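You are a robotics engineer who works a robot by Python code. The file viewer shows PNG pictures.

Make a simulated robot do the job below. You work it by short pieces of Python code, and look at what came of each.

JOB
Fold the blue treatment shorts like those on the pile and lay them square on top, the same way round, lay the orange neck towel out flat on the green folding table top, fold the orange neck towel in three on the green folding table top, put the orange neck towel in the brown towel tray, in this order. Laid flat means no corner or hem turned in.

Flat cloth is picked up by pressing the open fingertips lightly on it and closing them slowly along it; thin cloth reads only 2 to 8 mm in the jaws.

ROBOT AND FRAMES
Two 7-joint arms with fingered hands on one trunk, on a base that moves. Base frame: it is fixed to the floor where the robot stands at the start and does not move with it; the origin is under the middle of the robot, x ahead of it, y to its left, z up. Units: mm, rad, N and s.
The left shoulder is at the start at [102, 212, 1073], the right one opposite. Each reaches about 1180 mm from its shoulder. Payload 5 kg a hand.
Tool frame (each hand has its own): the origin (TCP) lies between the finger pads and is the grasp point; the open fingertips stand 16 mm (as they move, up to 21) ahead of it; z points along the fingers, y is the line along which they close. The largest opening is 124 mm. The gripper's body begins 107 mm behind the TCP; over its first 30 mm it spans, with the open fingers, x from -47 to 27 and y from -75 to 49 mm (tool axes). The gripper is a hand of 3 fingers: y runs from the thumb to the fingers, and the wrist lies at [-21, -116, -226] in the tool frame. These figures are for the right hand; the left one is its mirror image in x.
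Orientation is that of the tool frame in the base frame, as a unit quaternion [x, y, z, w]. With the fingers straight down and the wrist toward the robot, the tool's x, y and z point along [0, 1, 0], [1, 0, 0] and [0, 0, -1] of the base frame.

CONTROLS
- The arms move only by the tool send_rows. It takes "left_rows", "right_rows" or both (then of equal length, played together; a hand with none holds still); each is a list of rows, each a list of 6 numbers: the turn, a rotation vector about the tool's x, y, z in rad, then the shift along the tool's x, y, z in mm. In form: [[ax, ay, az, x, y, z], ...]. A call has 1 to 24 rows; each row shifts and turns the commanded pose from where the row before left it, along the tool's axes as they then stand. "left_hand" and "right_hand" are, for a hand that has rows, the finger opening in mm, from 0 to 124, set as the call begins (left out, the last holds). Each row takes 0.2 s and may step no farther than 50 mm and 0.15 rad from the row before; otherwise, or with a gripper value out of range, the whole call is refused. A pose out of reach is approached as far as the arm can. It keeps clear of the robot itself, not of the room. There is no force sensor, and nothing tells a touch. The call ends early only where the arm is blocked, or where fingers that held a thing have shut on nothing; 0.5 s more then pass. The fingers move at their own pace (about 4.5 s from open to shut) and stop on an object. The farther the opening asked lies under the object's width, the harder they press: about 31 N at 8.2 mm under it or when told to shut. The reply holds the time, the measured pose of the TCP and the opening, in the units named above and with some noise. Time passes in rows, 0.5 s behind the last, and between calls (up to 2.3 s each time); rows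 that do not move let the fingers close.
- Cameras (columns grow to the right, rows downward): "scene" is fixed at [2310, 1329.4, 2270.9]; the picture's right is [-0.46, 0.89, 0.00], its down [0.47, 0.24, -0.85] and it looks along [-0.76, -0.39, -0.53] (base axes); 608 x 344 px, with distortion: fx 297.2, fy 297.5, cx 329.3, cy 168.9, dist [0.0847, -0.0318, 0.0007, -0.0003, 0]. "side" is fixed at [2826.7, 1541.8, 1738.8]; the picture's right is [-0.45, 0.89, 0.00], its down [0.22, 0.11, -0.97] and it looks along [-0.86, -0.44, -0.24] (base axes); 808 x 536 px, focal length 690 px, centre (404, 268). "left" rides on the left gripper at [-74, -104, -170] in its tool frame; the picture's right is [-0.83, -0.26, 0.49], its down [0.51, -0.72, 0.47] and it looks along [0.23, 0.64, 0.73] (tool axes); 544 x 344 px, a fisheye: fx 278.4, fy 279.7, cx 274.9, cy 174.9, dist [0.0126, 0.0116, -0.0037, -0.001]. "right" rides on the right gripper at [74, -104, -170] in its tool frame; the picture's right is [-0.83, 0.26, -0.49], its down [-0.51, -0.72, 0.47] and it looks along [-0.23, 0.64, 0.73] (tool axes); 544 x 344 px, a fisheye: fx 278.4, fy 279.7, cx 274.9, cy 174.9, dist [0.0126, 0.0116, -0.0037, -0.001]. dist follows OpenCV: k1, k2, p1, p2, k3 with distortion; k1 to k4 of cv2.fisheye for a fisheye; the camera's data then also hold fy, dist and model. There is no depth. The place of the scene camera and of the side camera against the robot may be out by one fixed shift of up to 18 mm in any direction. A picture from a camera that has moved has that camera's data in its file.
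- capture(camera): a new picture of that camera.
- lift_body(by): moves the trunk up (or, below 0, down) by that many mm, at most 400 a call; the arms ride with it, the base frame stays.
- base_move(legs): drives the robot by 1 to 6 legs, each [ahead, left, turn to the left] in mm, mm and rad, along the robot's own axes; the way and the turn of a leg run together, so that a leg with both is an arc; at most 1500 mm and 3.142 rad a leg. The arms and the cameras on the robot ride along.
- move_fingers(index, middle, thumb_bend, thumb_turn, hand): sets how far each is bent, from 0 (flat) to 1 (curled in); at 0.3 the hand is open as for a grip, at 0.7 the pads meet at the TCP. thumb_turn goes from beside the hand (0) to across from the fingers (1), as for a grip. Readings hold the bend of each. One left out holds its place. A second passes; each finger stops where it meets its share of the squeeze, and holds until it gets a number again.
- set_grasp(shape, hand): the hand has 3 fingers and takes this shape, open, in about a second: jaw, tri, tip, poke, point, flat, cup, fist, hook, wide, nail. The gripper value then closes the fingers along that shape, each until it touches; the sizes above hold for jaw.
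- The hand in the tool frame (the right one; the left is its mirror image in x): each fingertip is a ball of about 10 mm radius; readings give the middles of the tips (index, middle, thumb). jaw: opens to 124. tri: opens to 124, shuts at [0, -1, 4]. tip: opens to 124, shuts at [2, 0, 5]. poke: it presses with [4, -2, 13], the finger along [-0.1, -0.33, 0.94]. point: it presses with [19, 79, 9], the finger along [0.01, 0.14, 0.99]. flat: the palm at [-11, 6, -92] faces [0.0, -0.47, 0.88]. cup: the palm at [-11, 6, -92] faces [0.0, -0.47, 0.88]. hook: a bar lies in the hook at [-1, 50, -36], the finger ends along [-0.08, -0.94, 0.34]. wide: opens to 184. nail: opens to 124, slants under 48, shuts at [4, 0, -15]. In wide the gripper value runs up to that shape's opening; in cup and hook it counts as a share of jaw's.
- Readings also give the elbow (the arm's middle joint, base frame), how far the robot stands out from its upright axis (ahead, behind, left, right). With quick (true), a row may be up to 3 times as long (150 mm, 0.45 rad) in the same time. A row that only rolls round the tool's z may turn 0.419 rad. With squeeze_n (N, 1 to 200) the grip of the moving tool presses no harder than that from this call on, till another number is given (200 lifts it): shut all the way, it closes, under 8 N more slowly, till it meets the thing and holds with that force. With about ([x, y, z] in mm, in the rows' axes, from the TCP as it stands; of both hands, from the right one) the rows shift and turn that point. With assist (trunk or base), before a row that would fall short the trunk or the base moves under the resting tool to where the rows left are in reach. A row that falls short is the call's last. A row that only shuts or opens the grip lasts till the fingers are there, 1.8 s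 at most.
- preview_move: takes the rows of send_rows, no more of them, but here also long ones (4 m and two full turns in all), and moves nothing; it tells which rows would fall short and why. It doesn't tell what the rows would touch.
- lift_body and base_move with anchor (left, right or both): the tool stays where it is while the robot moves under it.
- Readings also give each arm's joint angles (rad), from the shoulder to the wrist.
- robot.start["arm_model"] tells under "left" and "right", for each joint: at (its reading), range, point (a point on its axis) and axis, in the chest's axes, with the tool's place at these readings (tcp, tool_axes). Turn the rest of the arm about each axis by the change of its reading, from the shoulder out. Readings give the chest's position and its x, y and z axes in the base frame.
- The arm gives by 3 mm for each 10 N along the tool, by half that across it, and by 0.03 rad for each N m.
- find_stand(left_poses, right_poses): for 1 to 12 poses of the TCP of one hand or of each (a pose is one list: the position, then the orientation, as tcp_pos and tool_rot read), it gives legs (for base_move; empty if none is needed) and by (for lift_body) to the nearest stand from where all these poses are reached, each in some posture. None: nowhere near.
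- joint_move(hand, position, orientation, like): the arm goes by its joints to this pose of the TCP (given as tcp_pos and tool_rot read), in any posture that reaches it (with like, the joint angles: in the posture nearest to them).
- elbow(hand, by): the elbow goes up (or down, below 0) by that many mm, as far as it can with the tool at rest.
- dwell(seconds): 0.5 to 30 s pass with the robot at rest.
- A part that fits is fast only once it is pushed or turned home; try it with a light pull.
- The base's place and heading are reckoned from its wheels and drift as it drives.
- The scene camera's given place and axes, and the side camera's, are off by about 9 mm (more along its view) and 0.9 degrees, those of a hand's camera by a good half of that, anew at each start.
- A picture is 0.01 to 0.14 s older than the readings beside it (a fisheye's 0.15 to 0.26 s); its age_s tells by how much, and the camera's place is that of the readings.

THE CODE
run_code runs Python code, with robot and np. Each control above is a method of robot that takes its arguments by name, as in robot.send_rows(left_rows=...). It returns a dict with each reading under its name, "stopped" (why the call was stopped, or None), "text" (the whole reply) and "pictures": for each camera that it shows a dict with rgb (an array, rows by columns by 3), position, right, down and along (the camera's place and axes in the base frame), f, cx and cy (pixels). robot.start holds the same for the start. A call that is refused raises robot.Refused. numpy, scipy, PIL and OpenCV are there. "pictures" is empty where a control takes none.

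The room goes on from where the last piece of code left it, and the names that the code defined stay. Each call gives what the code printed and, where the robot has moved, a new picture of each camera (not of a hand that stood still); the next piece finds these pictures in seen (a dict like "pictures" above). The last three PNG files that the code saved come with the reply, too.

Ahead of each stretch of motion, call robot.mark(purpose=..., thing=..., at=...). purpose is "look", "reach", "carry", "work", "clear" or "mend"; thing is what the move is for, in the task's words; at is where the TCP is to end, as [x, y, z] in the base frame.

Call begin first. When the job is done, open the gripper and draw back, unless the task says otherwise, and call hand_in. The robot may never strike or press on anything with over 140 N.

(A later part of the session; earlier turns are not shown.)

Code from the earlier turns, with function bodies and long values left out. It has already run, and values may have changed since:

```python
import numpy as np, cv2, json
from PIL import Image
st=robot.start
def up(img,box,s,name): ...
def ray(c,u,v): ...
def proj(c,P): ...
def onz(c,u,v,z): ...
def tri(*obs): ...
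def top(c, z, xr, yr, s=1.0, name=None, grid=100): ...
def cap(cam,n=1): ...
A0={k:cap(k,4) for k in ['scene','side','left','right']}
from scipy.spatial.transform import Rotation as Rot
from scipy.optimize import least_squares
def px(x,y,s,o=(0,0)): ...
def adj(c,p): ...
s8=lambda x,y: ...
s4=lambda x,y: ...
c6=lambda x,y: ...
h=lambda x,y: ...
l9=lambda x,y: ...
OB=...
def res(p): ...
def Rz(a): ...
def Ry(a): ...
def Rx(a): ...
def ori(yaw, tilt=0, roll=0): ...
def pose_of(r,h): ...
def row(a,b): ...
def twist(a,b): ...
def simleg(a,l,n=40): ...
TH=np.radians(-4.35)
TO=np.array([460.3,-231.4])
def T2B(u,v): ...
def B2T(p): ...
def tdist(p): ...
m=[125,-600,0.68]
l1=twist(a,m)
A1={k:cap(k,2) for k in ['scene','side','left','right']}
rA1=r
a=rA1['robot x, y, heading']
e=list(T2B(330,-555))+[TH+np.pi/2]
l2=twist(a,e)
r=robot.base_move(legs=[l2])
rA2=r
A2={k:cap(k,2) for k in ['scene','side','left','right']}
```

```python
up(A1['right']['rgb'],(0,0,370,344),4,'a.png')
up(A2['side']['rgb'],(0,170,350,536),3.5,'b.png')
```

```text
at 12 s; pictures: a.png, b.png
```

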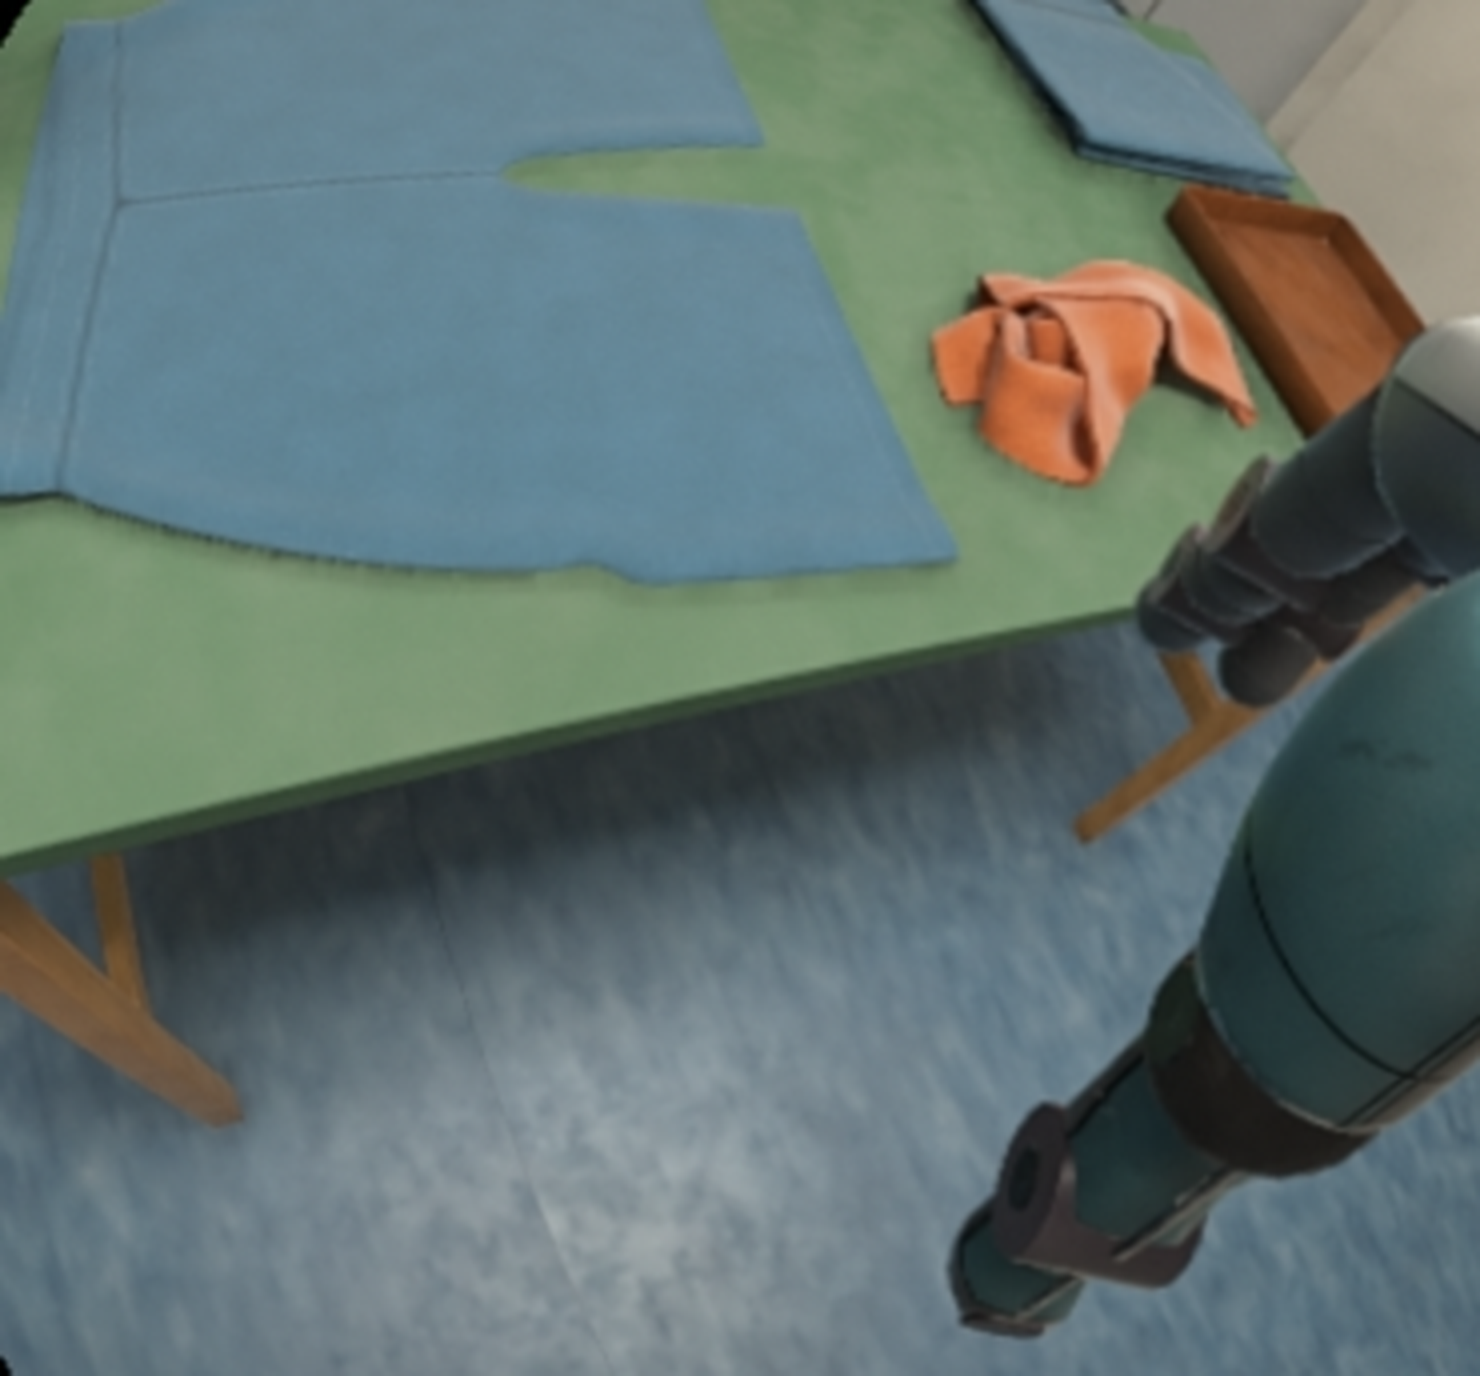

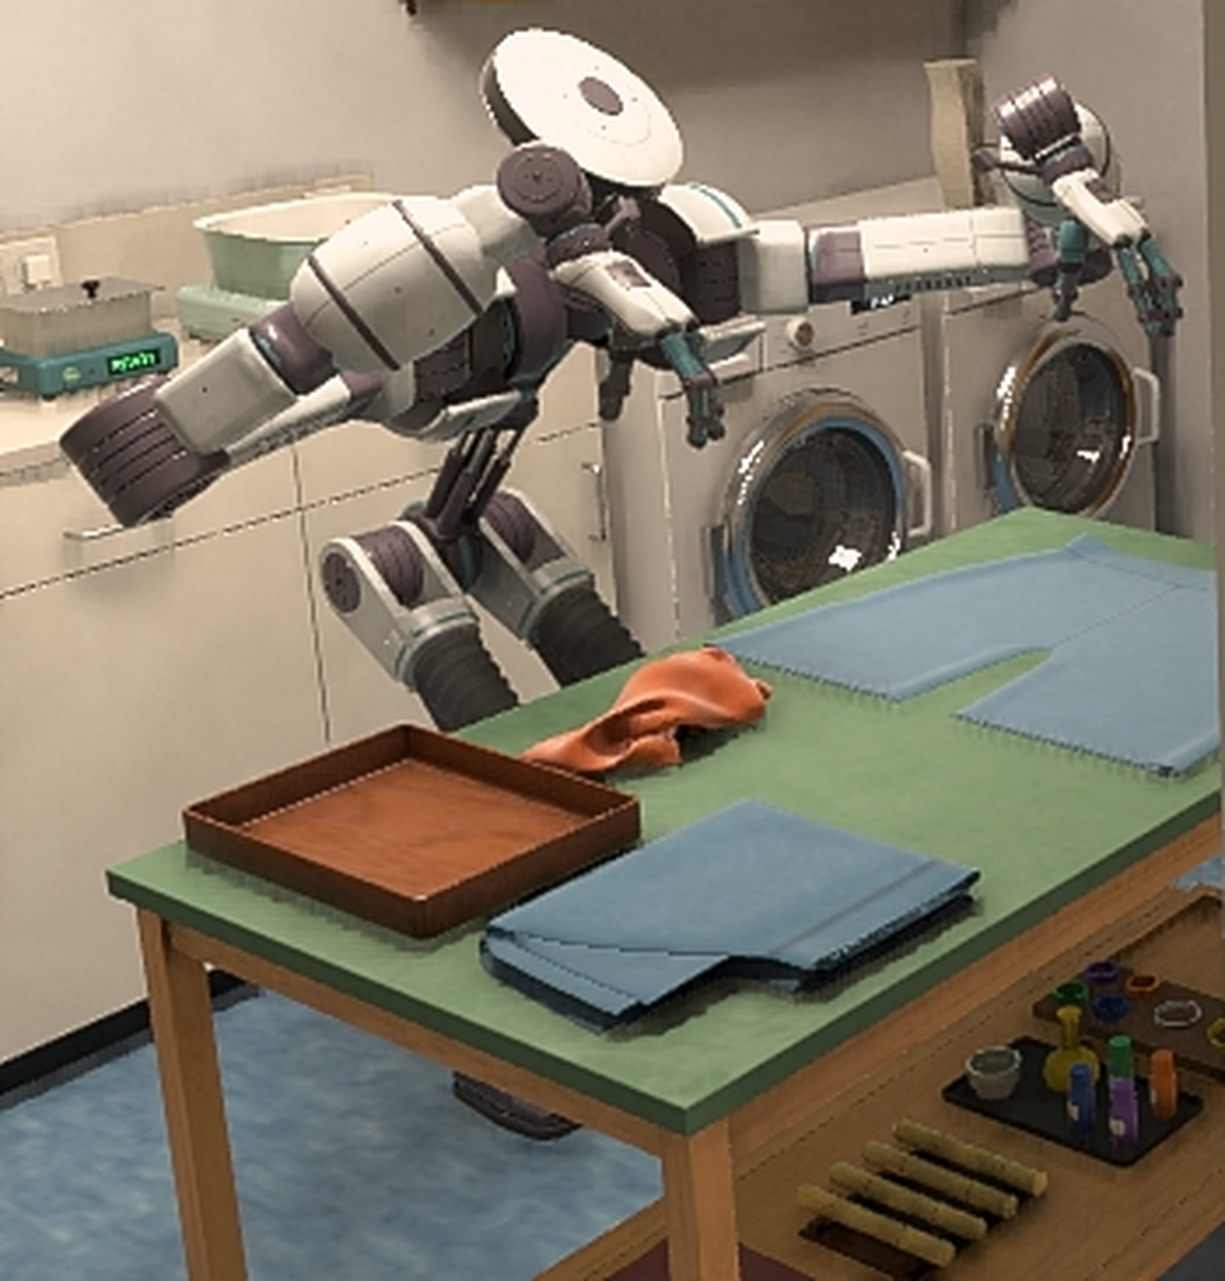

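```python
l4=lambda x,y:px(x,y,4,(230,0)); r4=lambda x,y:px(x,y,4)
O={}
for n,d in OB.items(): O[n]={(k,0):uv for k,uv in d.items()}
def add(n,k,i,uv): O.setdefault(n,{})[(k,i)]=uv
for n,uv in dict(crotch=(935,538),junc=(529,798),lih=(1144,315),rih=(1243,395),loh=(815,85),lw=(271,576),lwb=(334,540),rw=(589,1267),rwb=(686,1230),tNL=(88,498)).items(): add(n,'left',2,l4(*uv))
for n,uv in dict(crotch=(565,371),junc=(264,183),lih=(890,513),rih=(836,602),loh=(1049,268),lw=(413,10),lwb=(452,37),roh=(555,1126),tw1=(764,943)).items(): add(n,'right',2,r4(*uv))
for n,uv in dict(crotch=(602,536),junc=(483,977),lih=(601,275),rih=(712,269),loh=(220,299),roh=(1200,275),rw=(899,1241),rwb=(935,1136),tw1=(1009,221),pNL=(317,68)).items(): add(n,'left',1,l4(*uv))
for n,uv in dict(crotch=(503,174),junc=(120,206),lih=(764,145),rih=(800,213),roh=(959,559),lw=(64,25),lwb=(121,22),rwb=(62,490),tFL=(1188,33),yNL=(1187,188),yFL=(1340,215),pNR=(1078,140),tw1=(947,404),foot=(1085,835)).items(): add(n,'right',1,r4(*uv))
add('foot','scene',0,c6(318,1105)); add('rwb','right',0,h(148,560)) if callable(h) else None
O['rwb'][('right',0)]=px(148,560,2.5); add('tw1','left',0,px(1103,163,2.5)); add('tw1','right',0,px(527,182,2.5))
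AA=[A0,A1,A2]; BASES=[np.array(x['robot x, y, heading']) for x in (st,rA1,rA2)]
def mount(c,p):
    c=dict(c); B=np.array([c['right'],c['down'],c['along']]).T
    B2=B@Rot.from_rotvec(p[3:6]).as_matrix(); c['position']=np.array(c['position'])+B@p[:3]
    c['right'],c['down'],c['along']=B2.T; return c
def drift(c,d,b):
    c=dict(c); Rm=Rz(d[2]); o=np.array([b[0],b[1],0])
    c['position']=Rm@(np.array(c['position'])-o)+o+np.array([d[0],d[1],0])
    for k in ['right','down','along']: c[k]=Rm@np.array(c[k])
    return c
TIP={'right':[(1,r4(1263,665)),(0,r4(1172,612))],'left':[(1,l4(48,702)),(0,l4(140,650))]}
names=list(O)
X0=np.array([tri(*[(AA[i][k],*uv) for (k,i),uv in O[n].items()])[0] if len(O[n])>1 else onz(A2['left'],*O[n][('left',2)],810) for n in names])
def camsof(p):
    cs={('scene',0):adj(A0['scene'],p[0:6]),('side',0):adj(A0['side'],p[6:12])}
    for j,k in enumerate(['left','right']):
        for i in range(3):
            c=mount(AA[i][k],p[12+6*j:18+6*j])
            if i: c=drift(c,p[24+3*(i-1):27+3*(i-1)],BASES[i])
            cs[(k,i)]=c
    return cs
def res(p):
    cs=camsof(p); X=p[31:].reshape(-1,3); zt=p[30]; r=[]
    for n,x in zip(names,X):
        for k,uv in O[n].items(): r+=list((proj(cs[k],x)-uv)/(0.6 if n!='foot' else 2))
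        if n in('tNR','tFL','tFR','tNL'): r.append((x[2]-zt)/0.5)
        if n in('crotch','junc'): r.append((x[2]-zt-4)/1.5)
        if n=='foot': r.append(x[2]/5)
    yz=[x[2] for n,x in zip(names,X) if n[0]=='y']; r+=list((yz-np.mean(yz))/0.5)
    for i in range(4):
        r+=list(p[6*i:6*i+3]/(12 if i<2 else 4)); r+=list(p[6*i+3:6*i+6]/(0.012 if i<2 else 0.007))
    r+=list(p[24:30]/[10,10,.015,20,20,.03])
    for j,k in enumerate(['left','right']):
        pp,RR=pose_of(st,k)
        for fi,uv in TIP[k]:
            r+=list((proj(cs[(k,0)],pp+RR@np.array(st[k+'_fingertips'][fi]))-uv)/1.5)
    return np.array(r)
sol=least_squares(res,np.r_[np.zeros(30),810,X0.ravel()],loss='soft_l1',x_scale='jac'); p=sol.x
print(p[:24].reshape(4,6),p[24:30],p[30],sol.cost,len(sol.fun),sol.fun[-8:])
cov=np.linalg.inv(sol.jac.T@sol.jac); print(np.sqrt(np.diag(cov))[:31])
PT=dict(zip(names,p[31:].reshape(-1,3)))
for n in names: print(n,PT[n].round(1),B2T(PT[n]).round(1))
pBA=p.copy()
```

```text
[[-11.742   2.624  -7.133   0.009   0.015  -0.   ]
 [ -5.746   4.544   0.243  -0.     -0.002   0.006]
 [ -3.49    2.535  10.051  -0.001  -0.006   0.014]
 [ -5.391   6.955  -1.8    -0.014   0.008  -0.   ]] [ 5.345  3.04   0.005 10.643  9.234  0.011] 797.9697251314097 41.01900840927961 247 [ 0.507  0.82  -0.628 -0.35  -0.88   0.328  0.035 -0.161]
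[12.049  8.994 11.416  0.005  0.005  0.004 10.282  8.747  7.557  0.003  0.003  0.003  1.502  1.313  3.63   0.003  0.003  0.003  1.512  1.395  3.215
  0.004  0.003  0.003  1.613  2.561  0.002  3.357  2.827  0.002  3.772]
tNR [ 457.5 -225.1  798. ] [-3.3  6. ]
tFL [1701.2  385.6  798. ] [1190.5  709.3]
tFR [1650.5 -322.8  798. ] [1193.8   -0.9]
crotch [859.2  94.7 801.7] [373.  355.4]
rih [1045.5   43.2  803.4] [562.7 318.2]
lih [1049.7  114.   802.3] [561.5 389.1]
roh [1024.3 -235.7  804.6] [562.7  38.5]
junc [631.6 112.3 802.3] [144.8 355.7]
rw [554.5 -76.4 810.9] [ 82.2 161.7]
yFR [1592.8 -293.5  837.2] [1133.9   24. ]
yFL [1616.3   26.6  837.2] [1133.1  345. ]
yNL [1394.5   41.   837.4] [910.8 342.5]
yNR [1372.3 -277.2  837.3] [912.9  23.6]
pNR [1333.6  109.8  827.5] [844.9 406.5]
pNL [1347.9  375.2  823.5] [839.  672.2]
pFL [1540.2  363.   822.4] [1031.7  674.6]
pFR [1606.3   87.9  827. ] [1118.5  405.3]
loh [1071.5  390.1  810. ] [562.3 666. ]
lw [586.1 309.7 810. ] [ 84.4 549.1]
lwb [626.1 305.9 807.2] [124.6 548.4]
rwb [593.9 -83.1 804.9] [122. 158.]
tNL [509.5 483.7 798. ] [ -5.1 716.8]
tw1 [1075.  -131.6  801.9] [605.3 146.1]
foot [1627.  -294.3   -1.5] [1168.1   25.8]
at 12 s; pictures: none, as the robot has not moved
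```

```python
from scipy.interpolate import CubicSpline, PchipInterpolator
from scipy.spatial.transform import RotationSpline, Slerp
# W = table frame (u along the table, v across, z up).  told->W : p_W = GR@p + Gt
def setG(d,b):
    global GR,Gt
    o=np.array([b[0],b[1],0]); t=o+np.array([d[0],d[1],0])-Rz(d[2])@o
    GR=Rz(-TH)@Rz(d[2]); Gt=Rz(-TH)@(t-np.array([TO[0],TO[1],0]))
setG(pBA[27:30],BASES[2])
MNT={'left':pBA[12:18].copy(),'right':pBA[18:24].copy()}; FIX={'scene':pBA[0:6].copy(),'side':pBA[6:12].copy()}
def xf(c,Rm,t):
    c=dict(c); c['position']=Rm@np.array(c['position'])+t
    for k in ['right','down','along']: c[k]=Rm@np.array(c[k])
    return c
def camW(c,k):
    if k in FIX: return xf(adj(c,FIX[k]),Rz(-TH),-Rz(-TH)@np.array([TO[0],TO[1],0]))
    return xf(mount(c,MNT[k]),GR,Gt)
def look(k,n=2):
    c=cap(k,n); w=camW(c,k); w['raw']=c; w['name']=k; w['G']=(GR.copy(),Gt.copy()); return w
def toW(ps): return GR@ps[0]+Gt,GR@ps[1]
def toB(ps): return GR.T@(np.asarray(ps[0],float)-Gt),GR.T@ps[1]
def baseW(r):
    b=r['robot x, y, heading']; q=GR@np.array([b[0],b[1],0])+Gt; return np.array([q[0],q[1],b[2]+np.arctan2(GR[1,0],GR[0,0])])
def topW(c,z,ur,vr,s=1.0,name=None,grid=50,pts=()):
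    us=ur[0]+(np.arange(int((ur[1]-ur[0])*s))+.5)/s; vs=vr[1]-(np.arange(int((vr[1]-vr[0])*s))+.5)/s
    U,V=np.meshgrid(us,vs); uv=proj(c,np.stack([U,V,np.full_like(U,z)],-1)).astype(np.float32)
    im=cv2.remap(np.ascontiguousarray(c['rgb']),uv[...,0],uv[...,1],cv2.INTER_CUBIC)
    if grid:
        ov=im.copy(); gu=np.arange(np.ceil(ur[0]/grid)*grid,ur[1],grid); gv=np.arange(np.ceil(vr[0]/grid)*grid,vr[1],grid)
        for x in gu: q=int((x-ur[0])*s); cv2.line(ov,(q,0),(q,im.shape[0]),(255,255,255),1)
        for y in gv: q=int((vr[1]-y)*s); cv2.line(ov,(0,q),(im.shape[1],q),(255,255,255),1)
        im=cv2.addWeighted(im,0.8,ov,0.2,0)
        for x in gu: cv2.putText(im,str(int(x)),(int((x-ur[0])*s)+2,12),0,0.4,(255,255,0),1)
        for y in gv: cv2.putText(im,str(int(y)),(2,int((vr[1]-y)*s)-2),0,0.4,(255,255,0),1)
    for q in pts: cv2.circle(im,(int((q[0]-ur[0])*s),int((vr[1]-q[1])*s)),3,(255,0,0),-1)
    if name: Image.fromarray(im).save(name)
    return im
def sv(name,*ims,ax=1):
    if ax==1:
        H=max(i.shape[0] for i in ims); ims=[np.pad(i,((0,H-i.shape[0]),(0,4),(0,0))) for i in ims]
    else:
        H=max(i.shape[1] for i in ims); ims=[np.pad(i,((0,4),(0,H-i.shape[1]),(0,0))) for i in ims]
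    Image.fromarray(np.concatenate(ims,ax)).save(name)
def zoom(c,box,s):
    x0,y0,x1,y1=box; return np.array(Image.fromarray(c['rgb']).crop(box).resize((int((x1-x0)*s),int((y1-y0)*s)),Image.LANCZOS))
N=np.pi/2
def O_(yaw=0,tilt=0,roll=0): return ori(N+yaw,tilt,roll)   # yaw from +v, left positive
cmd={k:pose_of(rA2,k) for k in('left','right')}; last=rA2
def cw(k): return toW(cmd[k])
def plan(way,v=35,w=0.11,ease=True,n=None,lin=False):
    # way: {hand:[(pos,R),...]} in W, same count; returns {hand:[poses]}
    P={k:[cw(k)]+[(np.array(p,float),R) for p,R in ws] for k,ws in way.items()}
    m=len(next(iter(P.values())))
    def dist(a,b): return max(np.linalg.norm(a[0]-b[0])/v,Rot.from_matrix(a[1].T@b[1]).magnitude()/w)
    t=np.r_[0,np.cumsum([max(1e-3,max(dist(Q[i],Q[i+1]) for Q in P.values())) for i in range(m-1)])]
    F={k:((PchipInterpolator(t,np.array([q[0] for q in Q])) if not lin else (lambda tt,Q=Q:np.stack([np.interp(tt,t,[q[0][j] for q in Q]) for j in range(3)],-1))),Slerp(t,Rot.from_matrix([q[1] for q in Q]))) for k,Q in P.items()}
    tt=np.linspace(0,t[-1],400); D={k:(f(tt),g(tt)) for k,(f,g) in F.items()}
    ds=np.max([np.maximum(np.linalg.norm(np.diff(a,axis=0),axis=1)/v,(b[:-1].inv()*b[1:]).magnitude()/w) for a,b in D.values()],0)+1e-9
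    s=np.r_[0,np.cumsum(ds)]
    e0,e1=(ease,ease) if isinstance(ease,bool) else ease
    for nn in range(n or 1,200):
        sp=np.ones(nn)
        if e0: sp=np.minimum(sp,(np.arange(nn)+1)/2.5)
        if e1: sp=np.minimum(sp,(np.arange(nn)[::-1]+1)/3)
        if sp.sum()>=s[-1]: break
    ti=np.clip(np.interp(np.cumsum(sp)/sp.sum()*s[-1],s,tt),0,t[-1])
    return {k:list(zip(f(ti),g(ti).as_matrix())) for k,(f,g) in F.items()}
def rows_of(k,ps):
    a=cmd[k]; out=[]
    for q in ps:
        b=toB(q); out.append([float(x) for x in row(a,b)]); a=b
    return out,a
def pv(pl):
    n=len(next(iter(pl.values()))); idx=np.unique(np.round(np.linspace(0,n-1,min(n,24))).astype(int))
    r=robot.preview_move(**{k+'_rows':rows_of(k,[ps[i] for i in idx])[0] for k,ps in pl.items()})
    print(n,'rows:',' | '.join(l for l in r['text'].split('\n') if 'fingertips' not in l)); return 'every row is in reach' in r['text'] and 'fall short' not in r['text']
def rep(r=None):
    r=r or last
    for k in('left','right'):
        m=toW(pose_of(r,k)); c=cw(k)
        print(k,'W',m[0].round(1),'err',(m[0]-c[0]).round(1),'rot',Rot.from_matrix(m[1]@c[1].T).as_rotvec().round(3),'grip',r[k+'_grip_width'],'tips z',tips(k,r)[:,2].round(1),'elbow z',r[k+'_elbow'][2])
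    print('t',r['time_s'],'stopped',r['stopped'],'base',baseW(r).round(3),'chest z',r['chest position'][2])
def tips(k,r=None):
    r=r or last; m=toW(pose_of(r,k)); return m[0]+np.array(r[k+'_fingertips'])@m[1].T
def run(pl,hands={},quiet=False,**kw):
    global last
    n=len(next(iter(pl.values()))); nc=int(np.ceil(n/24)); cuts=np.round(np.linspace(0,n,nc+1)).astype(int)
    for a,b in zip(cuts[:-1],cuts[1:]):
        args=dict(kw); new={}
        for k,ps in pl.items():
            args[k+'_rows'],new[k]=rows_of(k,ps[a:b])
            if k in hands and a==0: args[k+'_hand']=hands[k]
        last=robot.send_rows(**args); cmd.update(new)
        if last['stopped']: print('STOPPED',last['text']); break
    if not quiet: rep()
    return last
def sync(r=None):
    for k in cmd: cmd[k]=pose_of(r or last,k)
ZT=799.
rep()
cl,cr=camW(A2['left'],'left'),camW(A2['right'],'right')
sv('a.png',topW(cl,ZT+4,(0,650),(0,720),1.1),topW(cr,ZT+4,(100,950),(0,720),1.1))
pl=plan({'left':[((116,165,875),O_(0,.08))],'right':[((538,48,875),O_(0,.08))]}); pv(pl)
pl=plan({'left':[((116,165,820),O_(0,.08))],'right':[((538,48,820),O_(0,.08))]}); pv(pl)
```

```text
left W [  84.   219.3 1087.1] err [0. 0. 0.] rot [0. 0. 0.] grip 124.0 tips z [1083.4 1082.2 1085.5] elbow z 1088.9
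right W [ 636.5   87.8 1077.4] err [0. 0. 0.] rot [0. 0. 0.] grip 123.6 tips z [1072.4 1071.5 1076.2] elbow z 1077.8
t 12.4 stopped None base [ 323.824 -539.86     1.565] chest z 1085.0
9 rows: every row is in reach
10 rows: every row is in reach
at 12 s; pictures: scene, side, a.png
```

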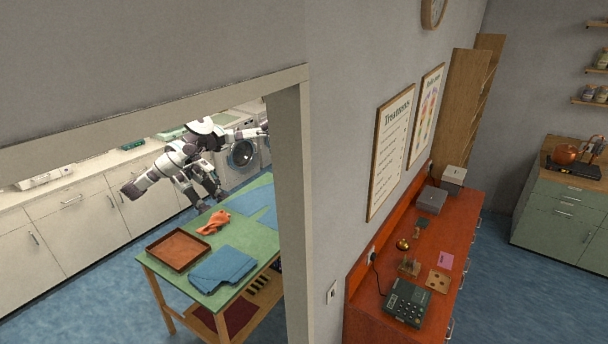

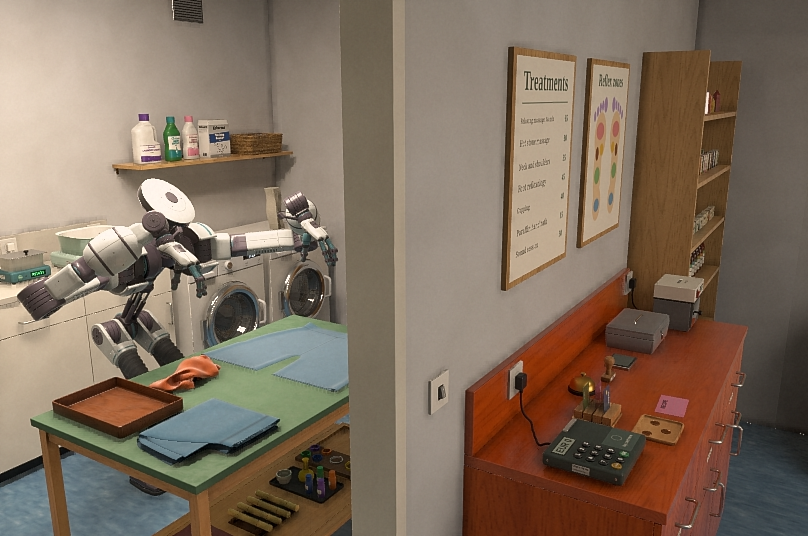

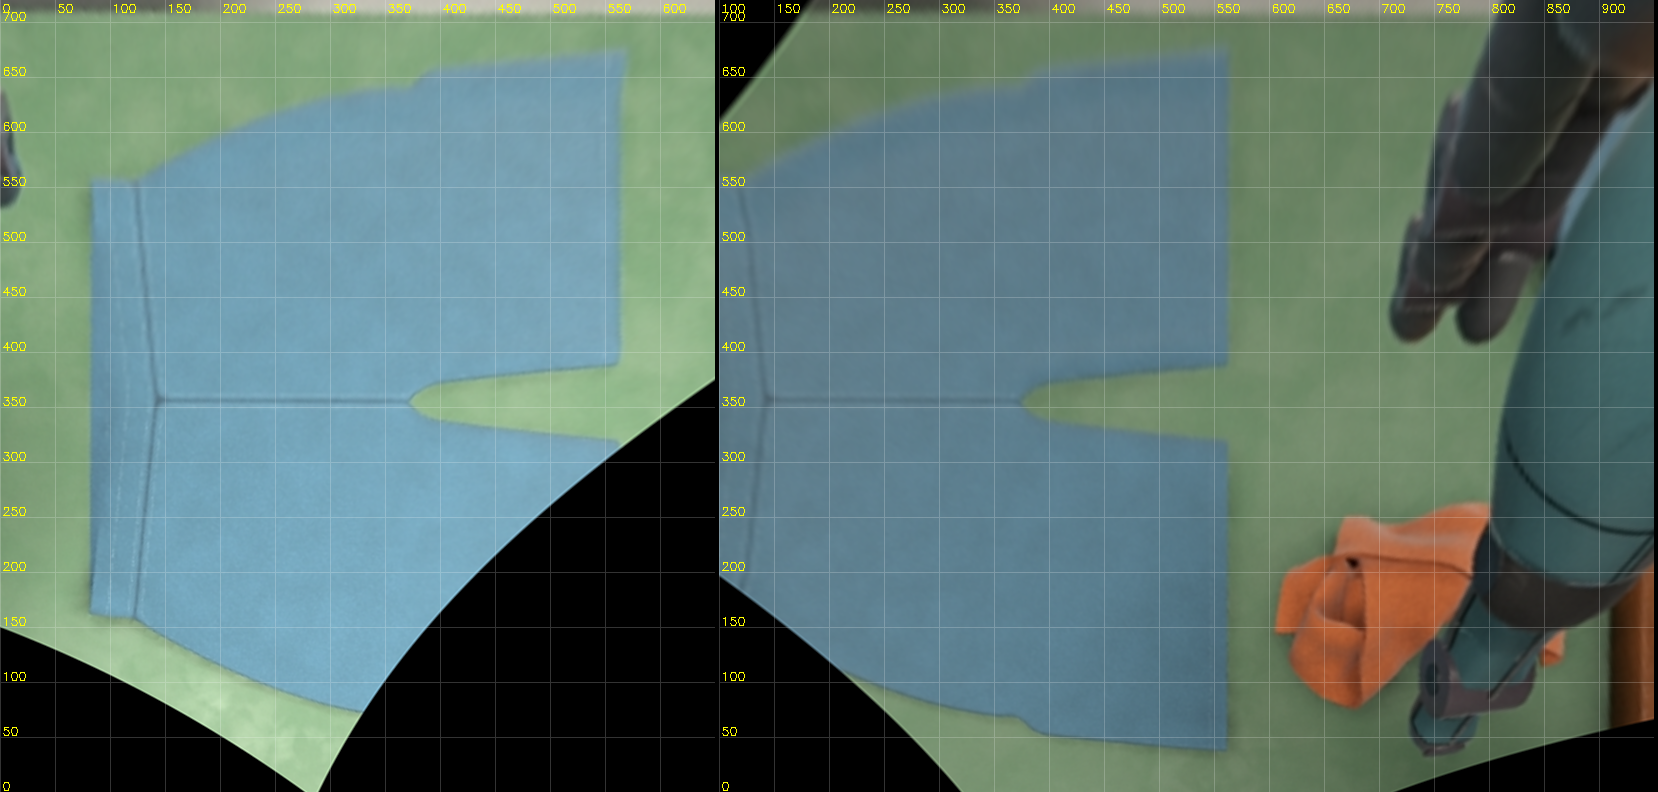

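```python
robot.mark(purpose='reach',thing='blue treatment shorts',at=list(toB(((538,54,820),np.eye(3)))[0]))
pl=plan({'left':[((116,173,868),O_(0,.06))],'right':[((538,54,868),O_(0,.06))]},v=25)
run(pl,{'left':40,'right':40}); print(last['text'])
B3={k:look(k) for k in('left','right')}; r3=last
print(B3['left']['raw']['r'])
sv('a.png',zoom(B3['left'],(150,0,544,344),3.5)); sv('b.png',zoom(B3['right'],(0,0,394,344),3.5))
```

```text
left W [116.3 172.4 868.1] err [ 0.3 -0.6  0.1] rot [-0.     0.003 -0.003] grip 39.6 tips z [864.3 864.7 861.8] elbow z 996.8
right W [537.7  54.1 868.1] err [-0.3  0.1  0.1] rot [-0.     0.005  0.003] grip 39.2 tips z [865.2 864.7 863.1] elbow z 1003.1
t 15.3 stopped None base [ 324.032 -539.942    1.565] chest z 1084.9
time_s: 15.3
left_tcp_pos: [586.8, -75.9, 868.1]
left_tool_rot: [0.045, 0.999, 0.03, 0.0]
left_grip_width: 39.6
left_shape: jaw
left_bend: [0.57, 0.57, 0.58, 1.0]
left_fingertips: [[-8.0, 30.5, 5.6], [15.0, 29.5, 5.2], [0.2, -30.9, 4.5]]
left_joint angles: [1.88, 1.033, -1.145, 2.194, 0.881, -1.454, 1.089]
left_elbow: [162.1, -388.0, 996.8]
right_tcp_pos: [996.3, -230.4, 868.1]
right_tool_rot: [0.042, 0.999, 0.03, -0.001]
right_grip_width: 39.2
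right_shape: jaw
right_bend: [0.57, 0.57, 0.58, 1.0]
right_fingertips: [[8.5, 29.5, 4.7], [-15.4, 29.3, 5.1], [-1.0, -30.6, 3.2]]
right_joint angles: [1.815, 1.164, -1.091, 2.478, -2.246, 1.52, -1.92]
right_elbow: [1396.1, -558.1, 1003.1]
left joints allow a turn about the tool's z of: [4.014, -1.745]
right joints allow a turn about the tool's z of: [5.236, -0.873]
trunk travel left (down, up): [-261.0, 302.0]
robot x, y, heading: [731.8, -803.6, 1.478]
stands out: [790.0, 300.0, 690.0, 720.0]
chest position: [740.2, -721.8, 1084.9]
chest axes: [[0.0735, 0.7971, -0.5993], [-0.9958, 0.092, 0.0002], [0.0553, 0.5968, 0.8005]]
{'stopped': None, 'text': 'taken', 'taken': ''}
at 15 s; pictures: scene, right, left, side, a.png, b.png
```

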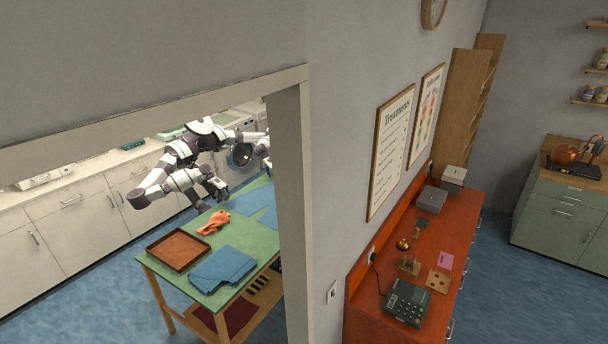

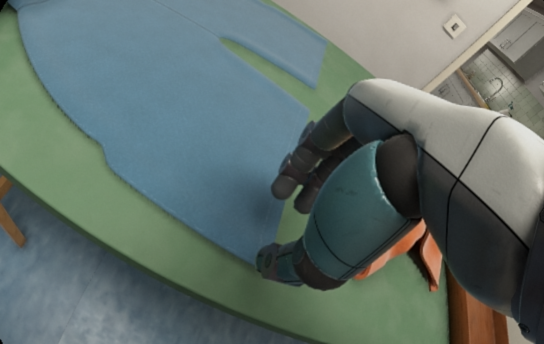

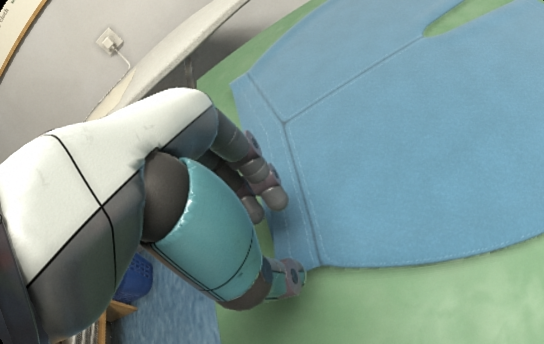

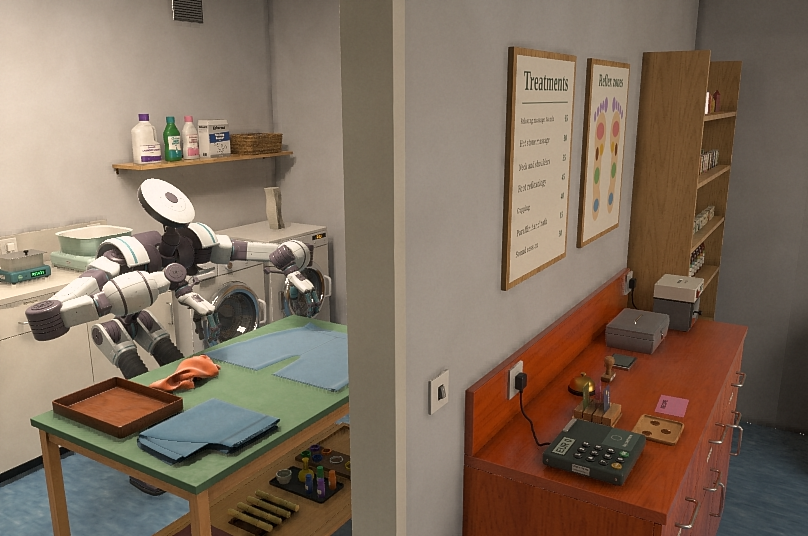

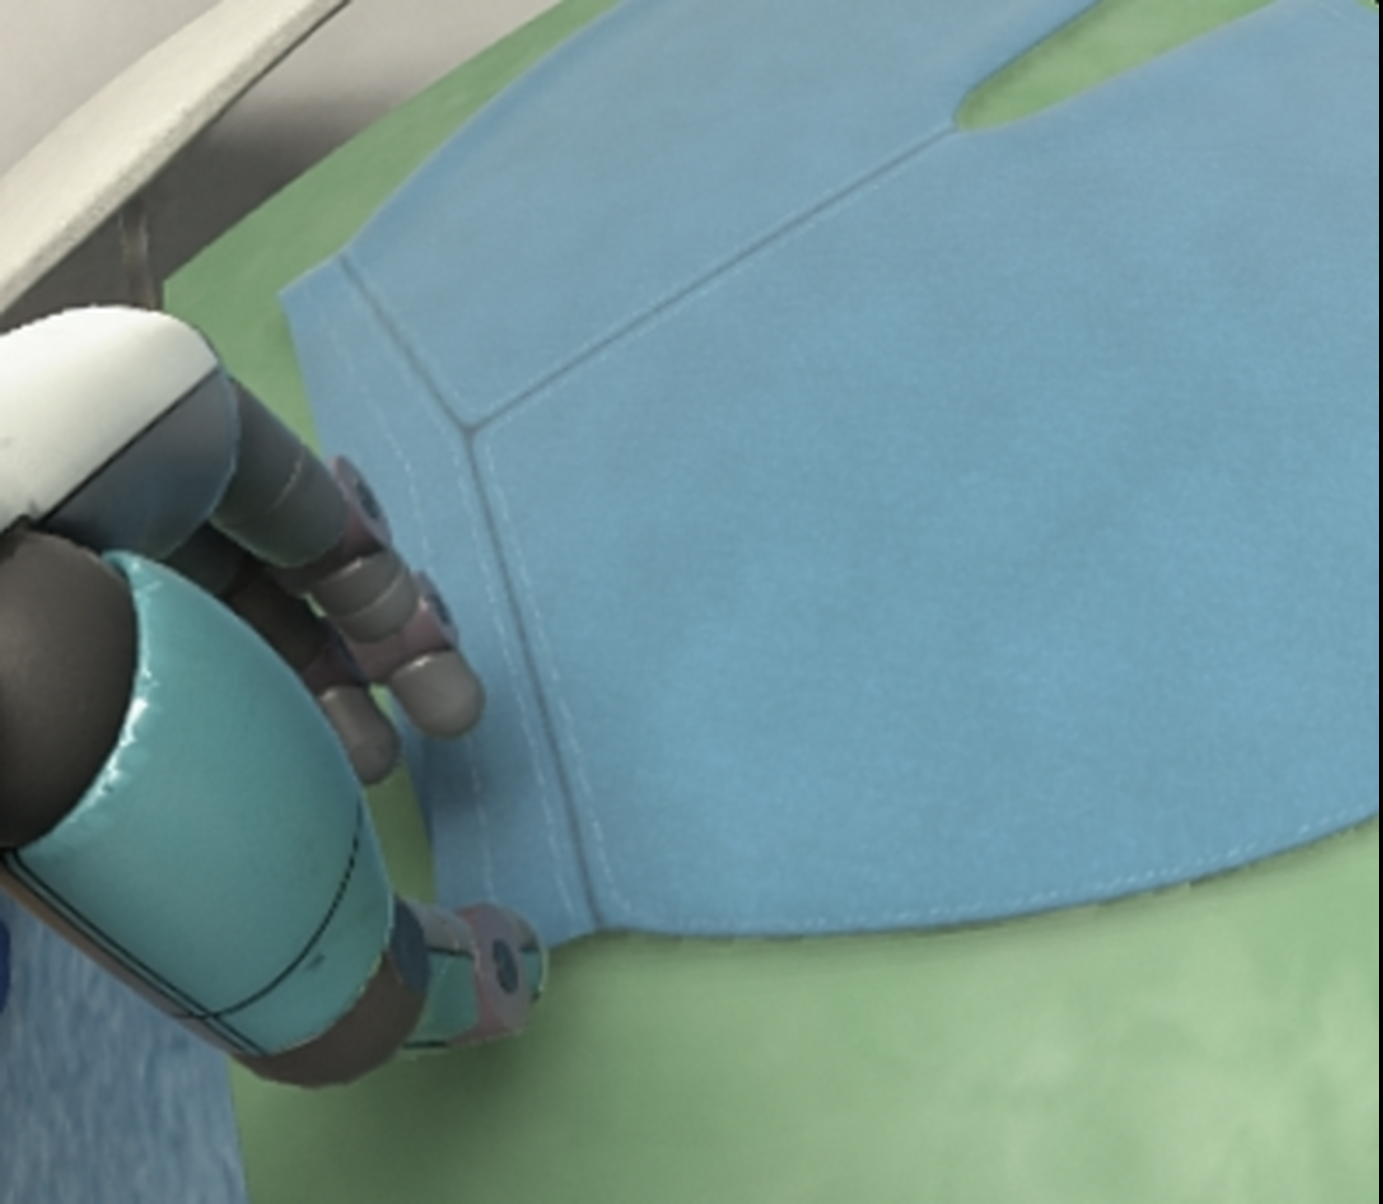

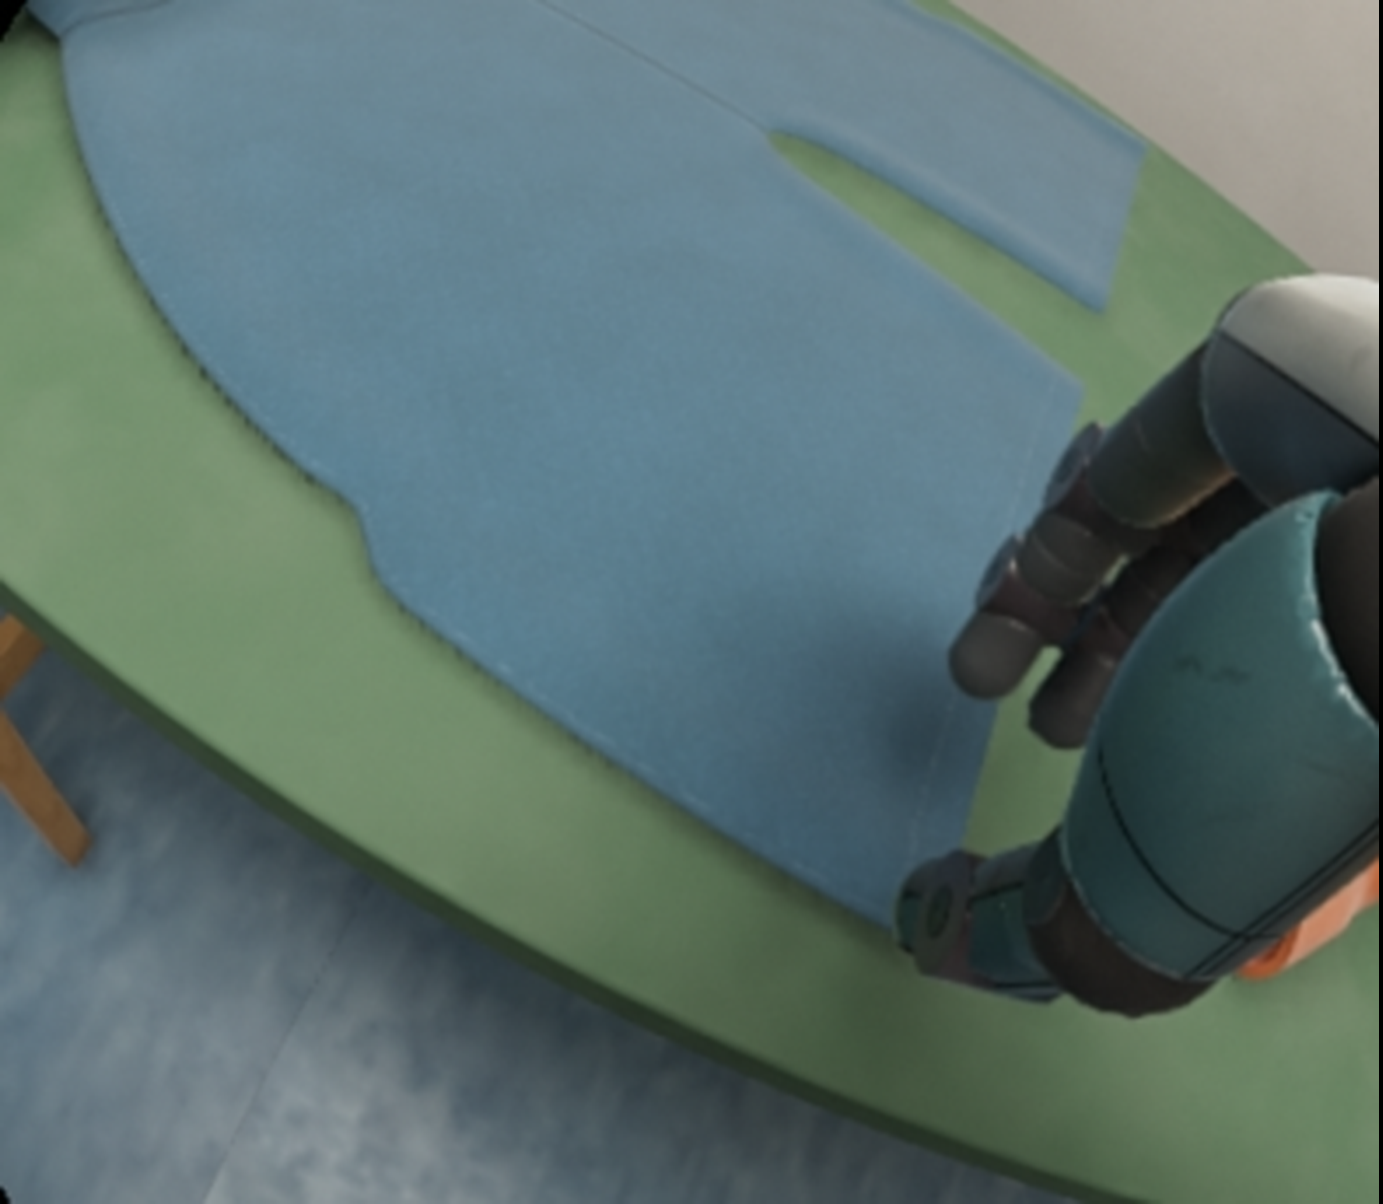

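```python
l35=lambda x,y:px(x,y,3.5,(150,0)); r35=lambda x,y:px(x,y,3.5)
for n,uv in dict(crotch=(955,127),junc=(471,432),lw=(278,294),lwb=(341,256),rwb=(598,931),tNL=(163,283)).items(): add(n,'left',3,l35(*uv))
for n,uv in dict(crotch=(770,135),lih=(1106,313),rih=(1085,386),loh=(1146,147),rwb=(60,38),foot2=(75,855)).items(): add(n,'right',3,r35(*uv))
add('foot2','right',1,r4(222,1115))
AA=[A0,A1,A2,{k:B3[k]['raw'] for k in B3}]; STAND=[0,1,2,2]
TIP3={'right':[(0,r35(985,662)),(1,r35(1062,716))],'left':[(0,l35(447,701)),(1,l35(370,752))]}
names=list(O)
X0=np.array([PT[n] if n in PT else tri(*[(AA[i][k],*uv) for (k,i),uv in O[n].items()])[0] for n in names])
def camsof(p):
    cs={('scene',0):adj(A0['scene'],p[0:6]),('side',0):adj(A0['side'],p[6:12])}
    for j,k in enumerate(['left','right']):
        for i in range(4):
            c=mount(AA[i][k],p[12+6*j:18+6*j]); s=STAND[i]
            if i<3: c=adj(c,p[31+6*j:37+6*j])   # posture error of the start posture against the present one
            if s: c=drift(c,p[24+3*(s-1):27+3*(s-1)],BASES[s])
            cs[(k,i)]=c
    return cs
def camsof(p):
    cs={('scene',0):adj(A0['scene'],p[0:6]),('side',0):adj(A0['side'],p[6:12])}
    for j,k in enumerate(['left','right']):
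        for i in range(4):
            c=mount(AA[i][k],p[12+6*j:18+6*j]); s=STAND[i]
            if i<3: c=mount(c,p[31+6*j:37+6*j])
            if s: c=drift(c,p[24+3*(s-1):27+3*(s-1)],BASES[s])
            cs[(k,i)]=c
    return cs
def res(p):
    cs=camsof(p); X=p[43:].reshape(-1,3); zt=p[30]; r=[]
    for n,x in zip(names,X):
        for k,uv in O[n].items(): r+=list((proj(cs[k],x)-uv)/(0.5 if n[:4]!='foot' else 2))
        if n in('tNR','tFL','tFR','tNL'): r.append((x[2]-zt)/0.5)
        if n in('crotch','junc'): r.append((x[2]-zt-4)/1.5)
        if n[:4]=='foot': r.append(x[2]/5)
    yz=[x[2] for n,x in zip(names,X) if n[0]=='y']; r+=list((yz-np.mean(yz))/0.5)
    for i in range(4):
        r+=list(p[6*i:6*i+3]/(12 if i<2 else 4)); r+=list(p[6*i+3:6*i+6]/(0.012 if i<2 else 0.007))
    r+=list(p[24:30]/[10,10,.015,20,20,.03]); r+=list(p[31:43]/([1.5]*3+[.002]*3+[1.5]*3+[.002]*3))
    for j,k in enumerate(['left','right']):
        for rr,TT,i in((st,TIP,0),(r3,TIP3,3)):
            pp,RR=pose_of(rr,k); c=mount(AA[i][k],p[12+6*j:18+6*j])
            for fi,uv in TT[k]: r+=list((proj(c,pp+RR@np.array(rr[k+'_fingertips'][fi]))-uv)/1.5)
    return np.array(r)
sol=least_squares(res,np.r_[pBA[:31],np.zeros(12),X0.ravel()],loss='soft_l1',x_scale='jac'); p=sol.x
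print(p[:24].reshape(4,6),p[24:30],p[30],p[31:43],sol.cost,len(sol.fun),sol.fun[-16:])
cov=np.linalg.inv(sol.jac.T@sol.jac); print(np.sqrt(np.diag(cov))[30])
PT=dict(zip(names,p[43:].reshape(-1,3)))
for n in names: print(n,B2T(PT[n]).round(1),PT[n][2].round(1))
pBA=p.copy(); setG(pBA[27:30],BASES[2]); ZT=pBA[30]
MNT={'left':pBA[12:18].copy(),'right':pBA[18:24].copy()}; FIX={'scene':pBA[0:6].copy(),'side':pBA[6:12].copy()}
rep()
sv('a.png',topW(camW(B3['left']['raw'],'left'),ZT+6,(40,240),(100,300),3,grid=20,pts=tips('left')),topW(camW(B3['right']['raw'],'right'),ZT+6,(440,640),(-20,180),3,grid=20,pts=tips('right')))
```

```text
[[-11.381   3.053  -7.268   0.007   0.015  -0.   ]
 [ -3.681   4.2     1.655  -0.001  -0.002   0.006]
 [ -4.023   0.711   7.846  -0.001  -0.004   0.016]
 [ -5.404   4.817  -1.174  -0.013   0.01   -0.   ]] [ 5.601  1.596  0.006 11.231  7.296  0.011] 799.6734671365843 [-0.546 -1.036  0.979 -0.    -0.001 -0.001  1.015  0.592 -1.299 -0.002  0.     0.001] 64.57506429774426 294 [ 0.879  2.09  -0.386  1.012 -0.302 -1.044 -0.879 -0.963 -1.049  2.067 -0.163  1.604 -0.    -0.192  0.487 -1.019]
2.4973969979779294
tNR [-1.7  5.5] 799.7
tFL [1192.3  708.4] 799.7
tFR [1194.9   -2.8] 799.7
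crotch [374.8 355.2] 803.0
rih [564.3 317.3] 804.5
lih [563.2 388.4] 804.2
roh [563.7  37.6] 806.3
junc [146.  355.4] 804.3
rw [ 83.3 161.1] 813.5
yFR [1135.    22.1] 838.9
yFL [1134.5  343.8] 838.9
yNL [912.3 341.5] 839.2
yNR [914.   22.1] 839.0
pNR [846.6 405.6] 829.3
pNL [840.9 671.6] 825.2
pFL [1033.5  673.7] 824.1
pFR [1119.9  404.2] 828.6
loh [564.8 667.1] 809.6
lw [ 85.8 549.7] 810.8
lwb [125.8 549.7] 807.0
rwb [122.9 156.8] 808.9
tNL [ -4.3 716.7] 799.7
tw1 [606.6 145.2] 803.6
foot [1170.6   23.8] -1.3
foot2 [21.4 25. ] -0.3
left W [117.  170.5 868.1] err [ 0.3 -0.6  0.1] rot [-0.     0.003 -0.003] grip 39.6 tips z [864.3 864.7 861.8] elbow z 996.8
right W [538.4  52.2 868.1] err [-0.3  0.1  0.1] rot [-0.     0.005  0.003] grip 39.2 tips z [865.2 864.7 863.1] elbow z 1003.1
t 15.3 stopped None base [ 324.765 -541.83     1.565] chest z 1084.9
at 15 s; pictures: a.png
```

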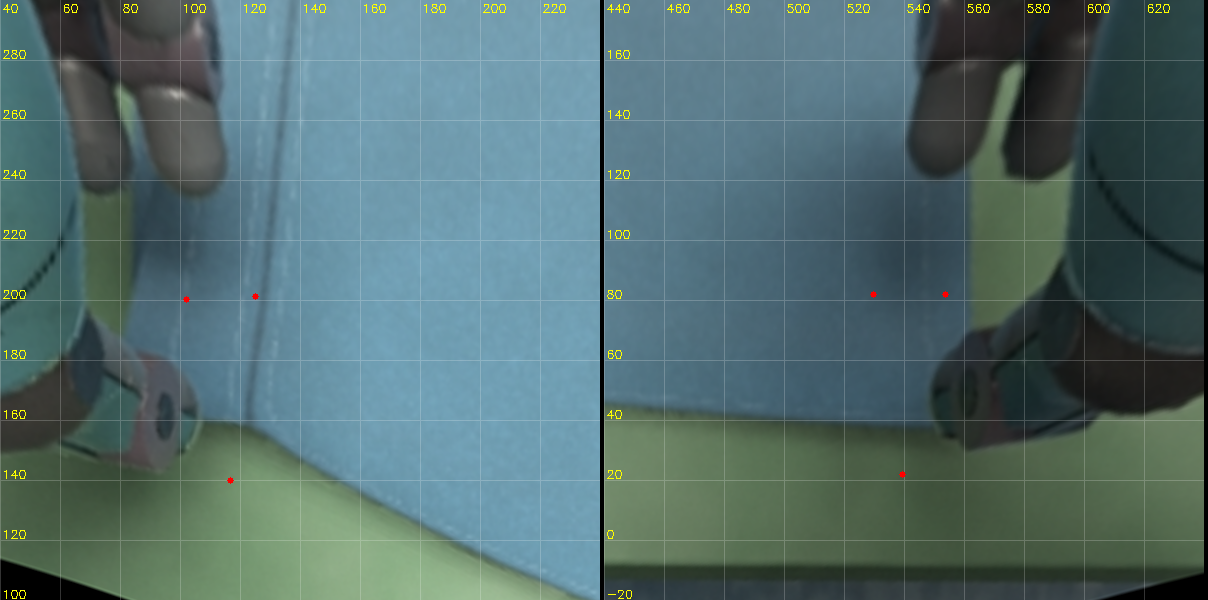

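```python
def ft(r=None):
    r=r or last
    for k in('left','right'): print(k,r[k+'_fingertips'],r[k+'_bend'])
pl=plan({'left':[((117,173,818),O_(0,.06))],'right':[((537,54,818),O_(0,.06))]},v=15)
run(pl); ft()
```

```text
left W [117.  172.2 818.8] err [ 0.  -0.8  0.8] rot [-0.     0.003 -0.003] grip 39.6 tips z [815.  815.4 812.5] elbow z 979.9
right W [537.1  53.8 818.6] err [ 0.1 -0.2  0.6] rot [-0.     0.005  0.003] grip 39.2 tips z [815.7 815.2 813.6] elbow z 984.0
t 17.0 stopped None base [ 324.665 -541.838    1.565] chest z 1084.6
left [[-8.0, 30.5, 5.6], [15.0, 29.5, 5.2], [0.2, -30.9, 4.5]] [0.57, 0.57, 0.58, 1.0]
right [[8.5, 29.5, 4.7], [-15.4, 29.3, 5.1], [-1.0, -30.6, 3.2]] [0.57, 0.57, 0.58, 1.0]
at 17 s; pictures: scene, right, left, side
```

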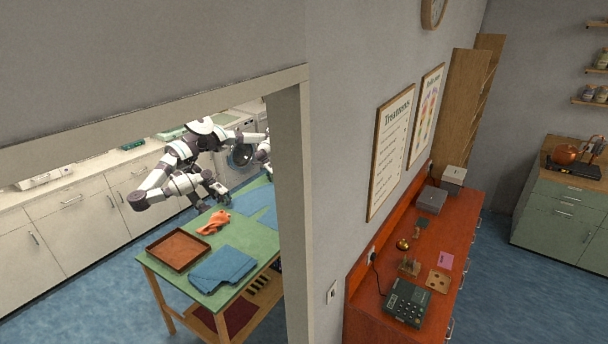

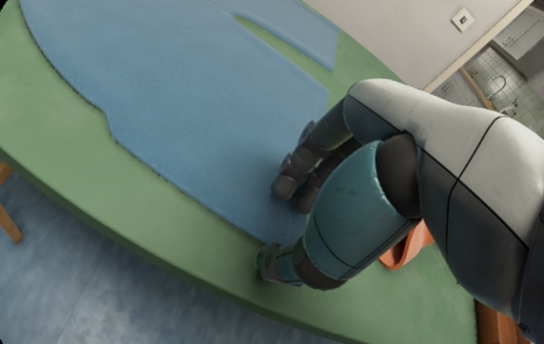

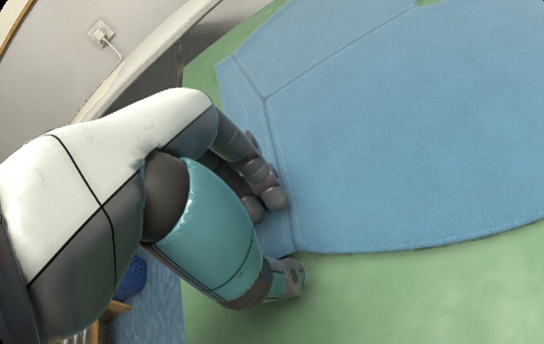

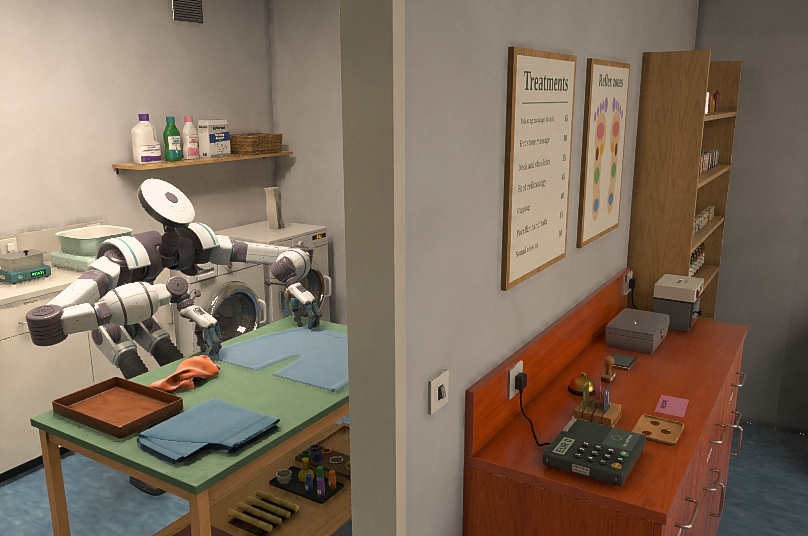

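```python
def shift(d,n=1):
    # d: {hand:(du,dv,dz)}
    return {k:[(cw(k)[0]+np.array(x,float)*(i+1)/n,cw(k)[1]) for i in range(n)] for k,x in d.items()}
run(shift({'left':(0,0,-4),'right':(0,0,-4)},2)); ft()
cl,cr=look('left'),look('right')
sv('a.png',zoom(cl,(200,150,360,320),4.5),zoom(cr,(200,150,360,320),4.5))
```

```text
left W [117.2 171.8 818.5] err [ 0.2 -1.2  4.5] rot [-0.004  0.003 -0.003] grip 40.0 tips z [814.6 815.  811.9] elbow z 979.9
right W [537.1  53.6 816.1] err [ 0.1 -0.4  2.1] rot [0.002 0.007 0.003] grip 39.2 tips z [813.3 812.7 809.9] elbow z 982.0
t 17.5 stopped None base [ 324.665 -541.838    1.565] chest z 1084.6
left [[-8.0, 30.5, 5.6], [15.0, 29.5, 5.2], [0.0, -29.7, 4.9]] [0.57, 0.57, 0.58, 1.0]
right [[8.5, 29.5, 4.7], [-15.4, 29.3, 5.1], [0.5, -30.9, 4.3]] [0.57, 0.57, 0.57, 1.0]
at 18 s; pictures: scene, side, a.png
```

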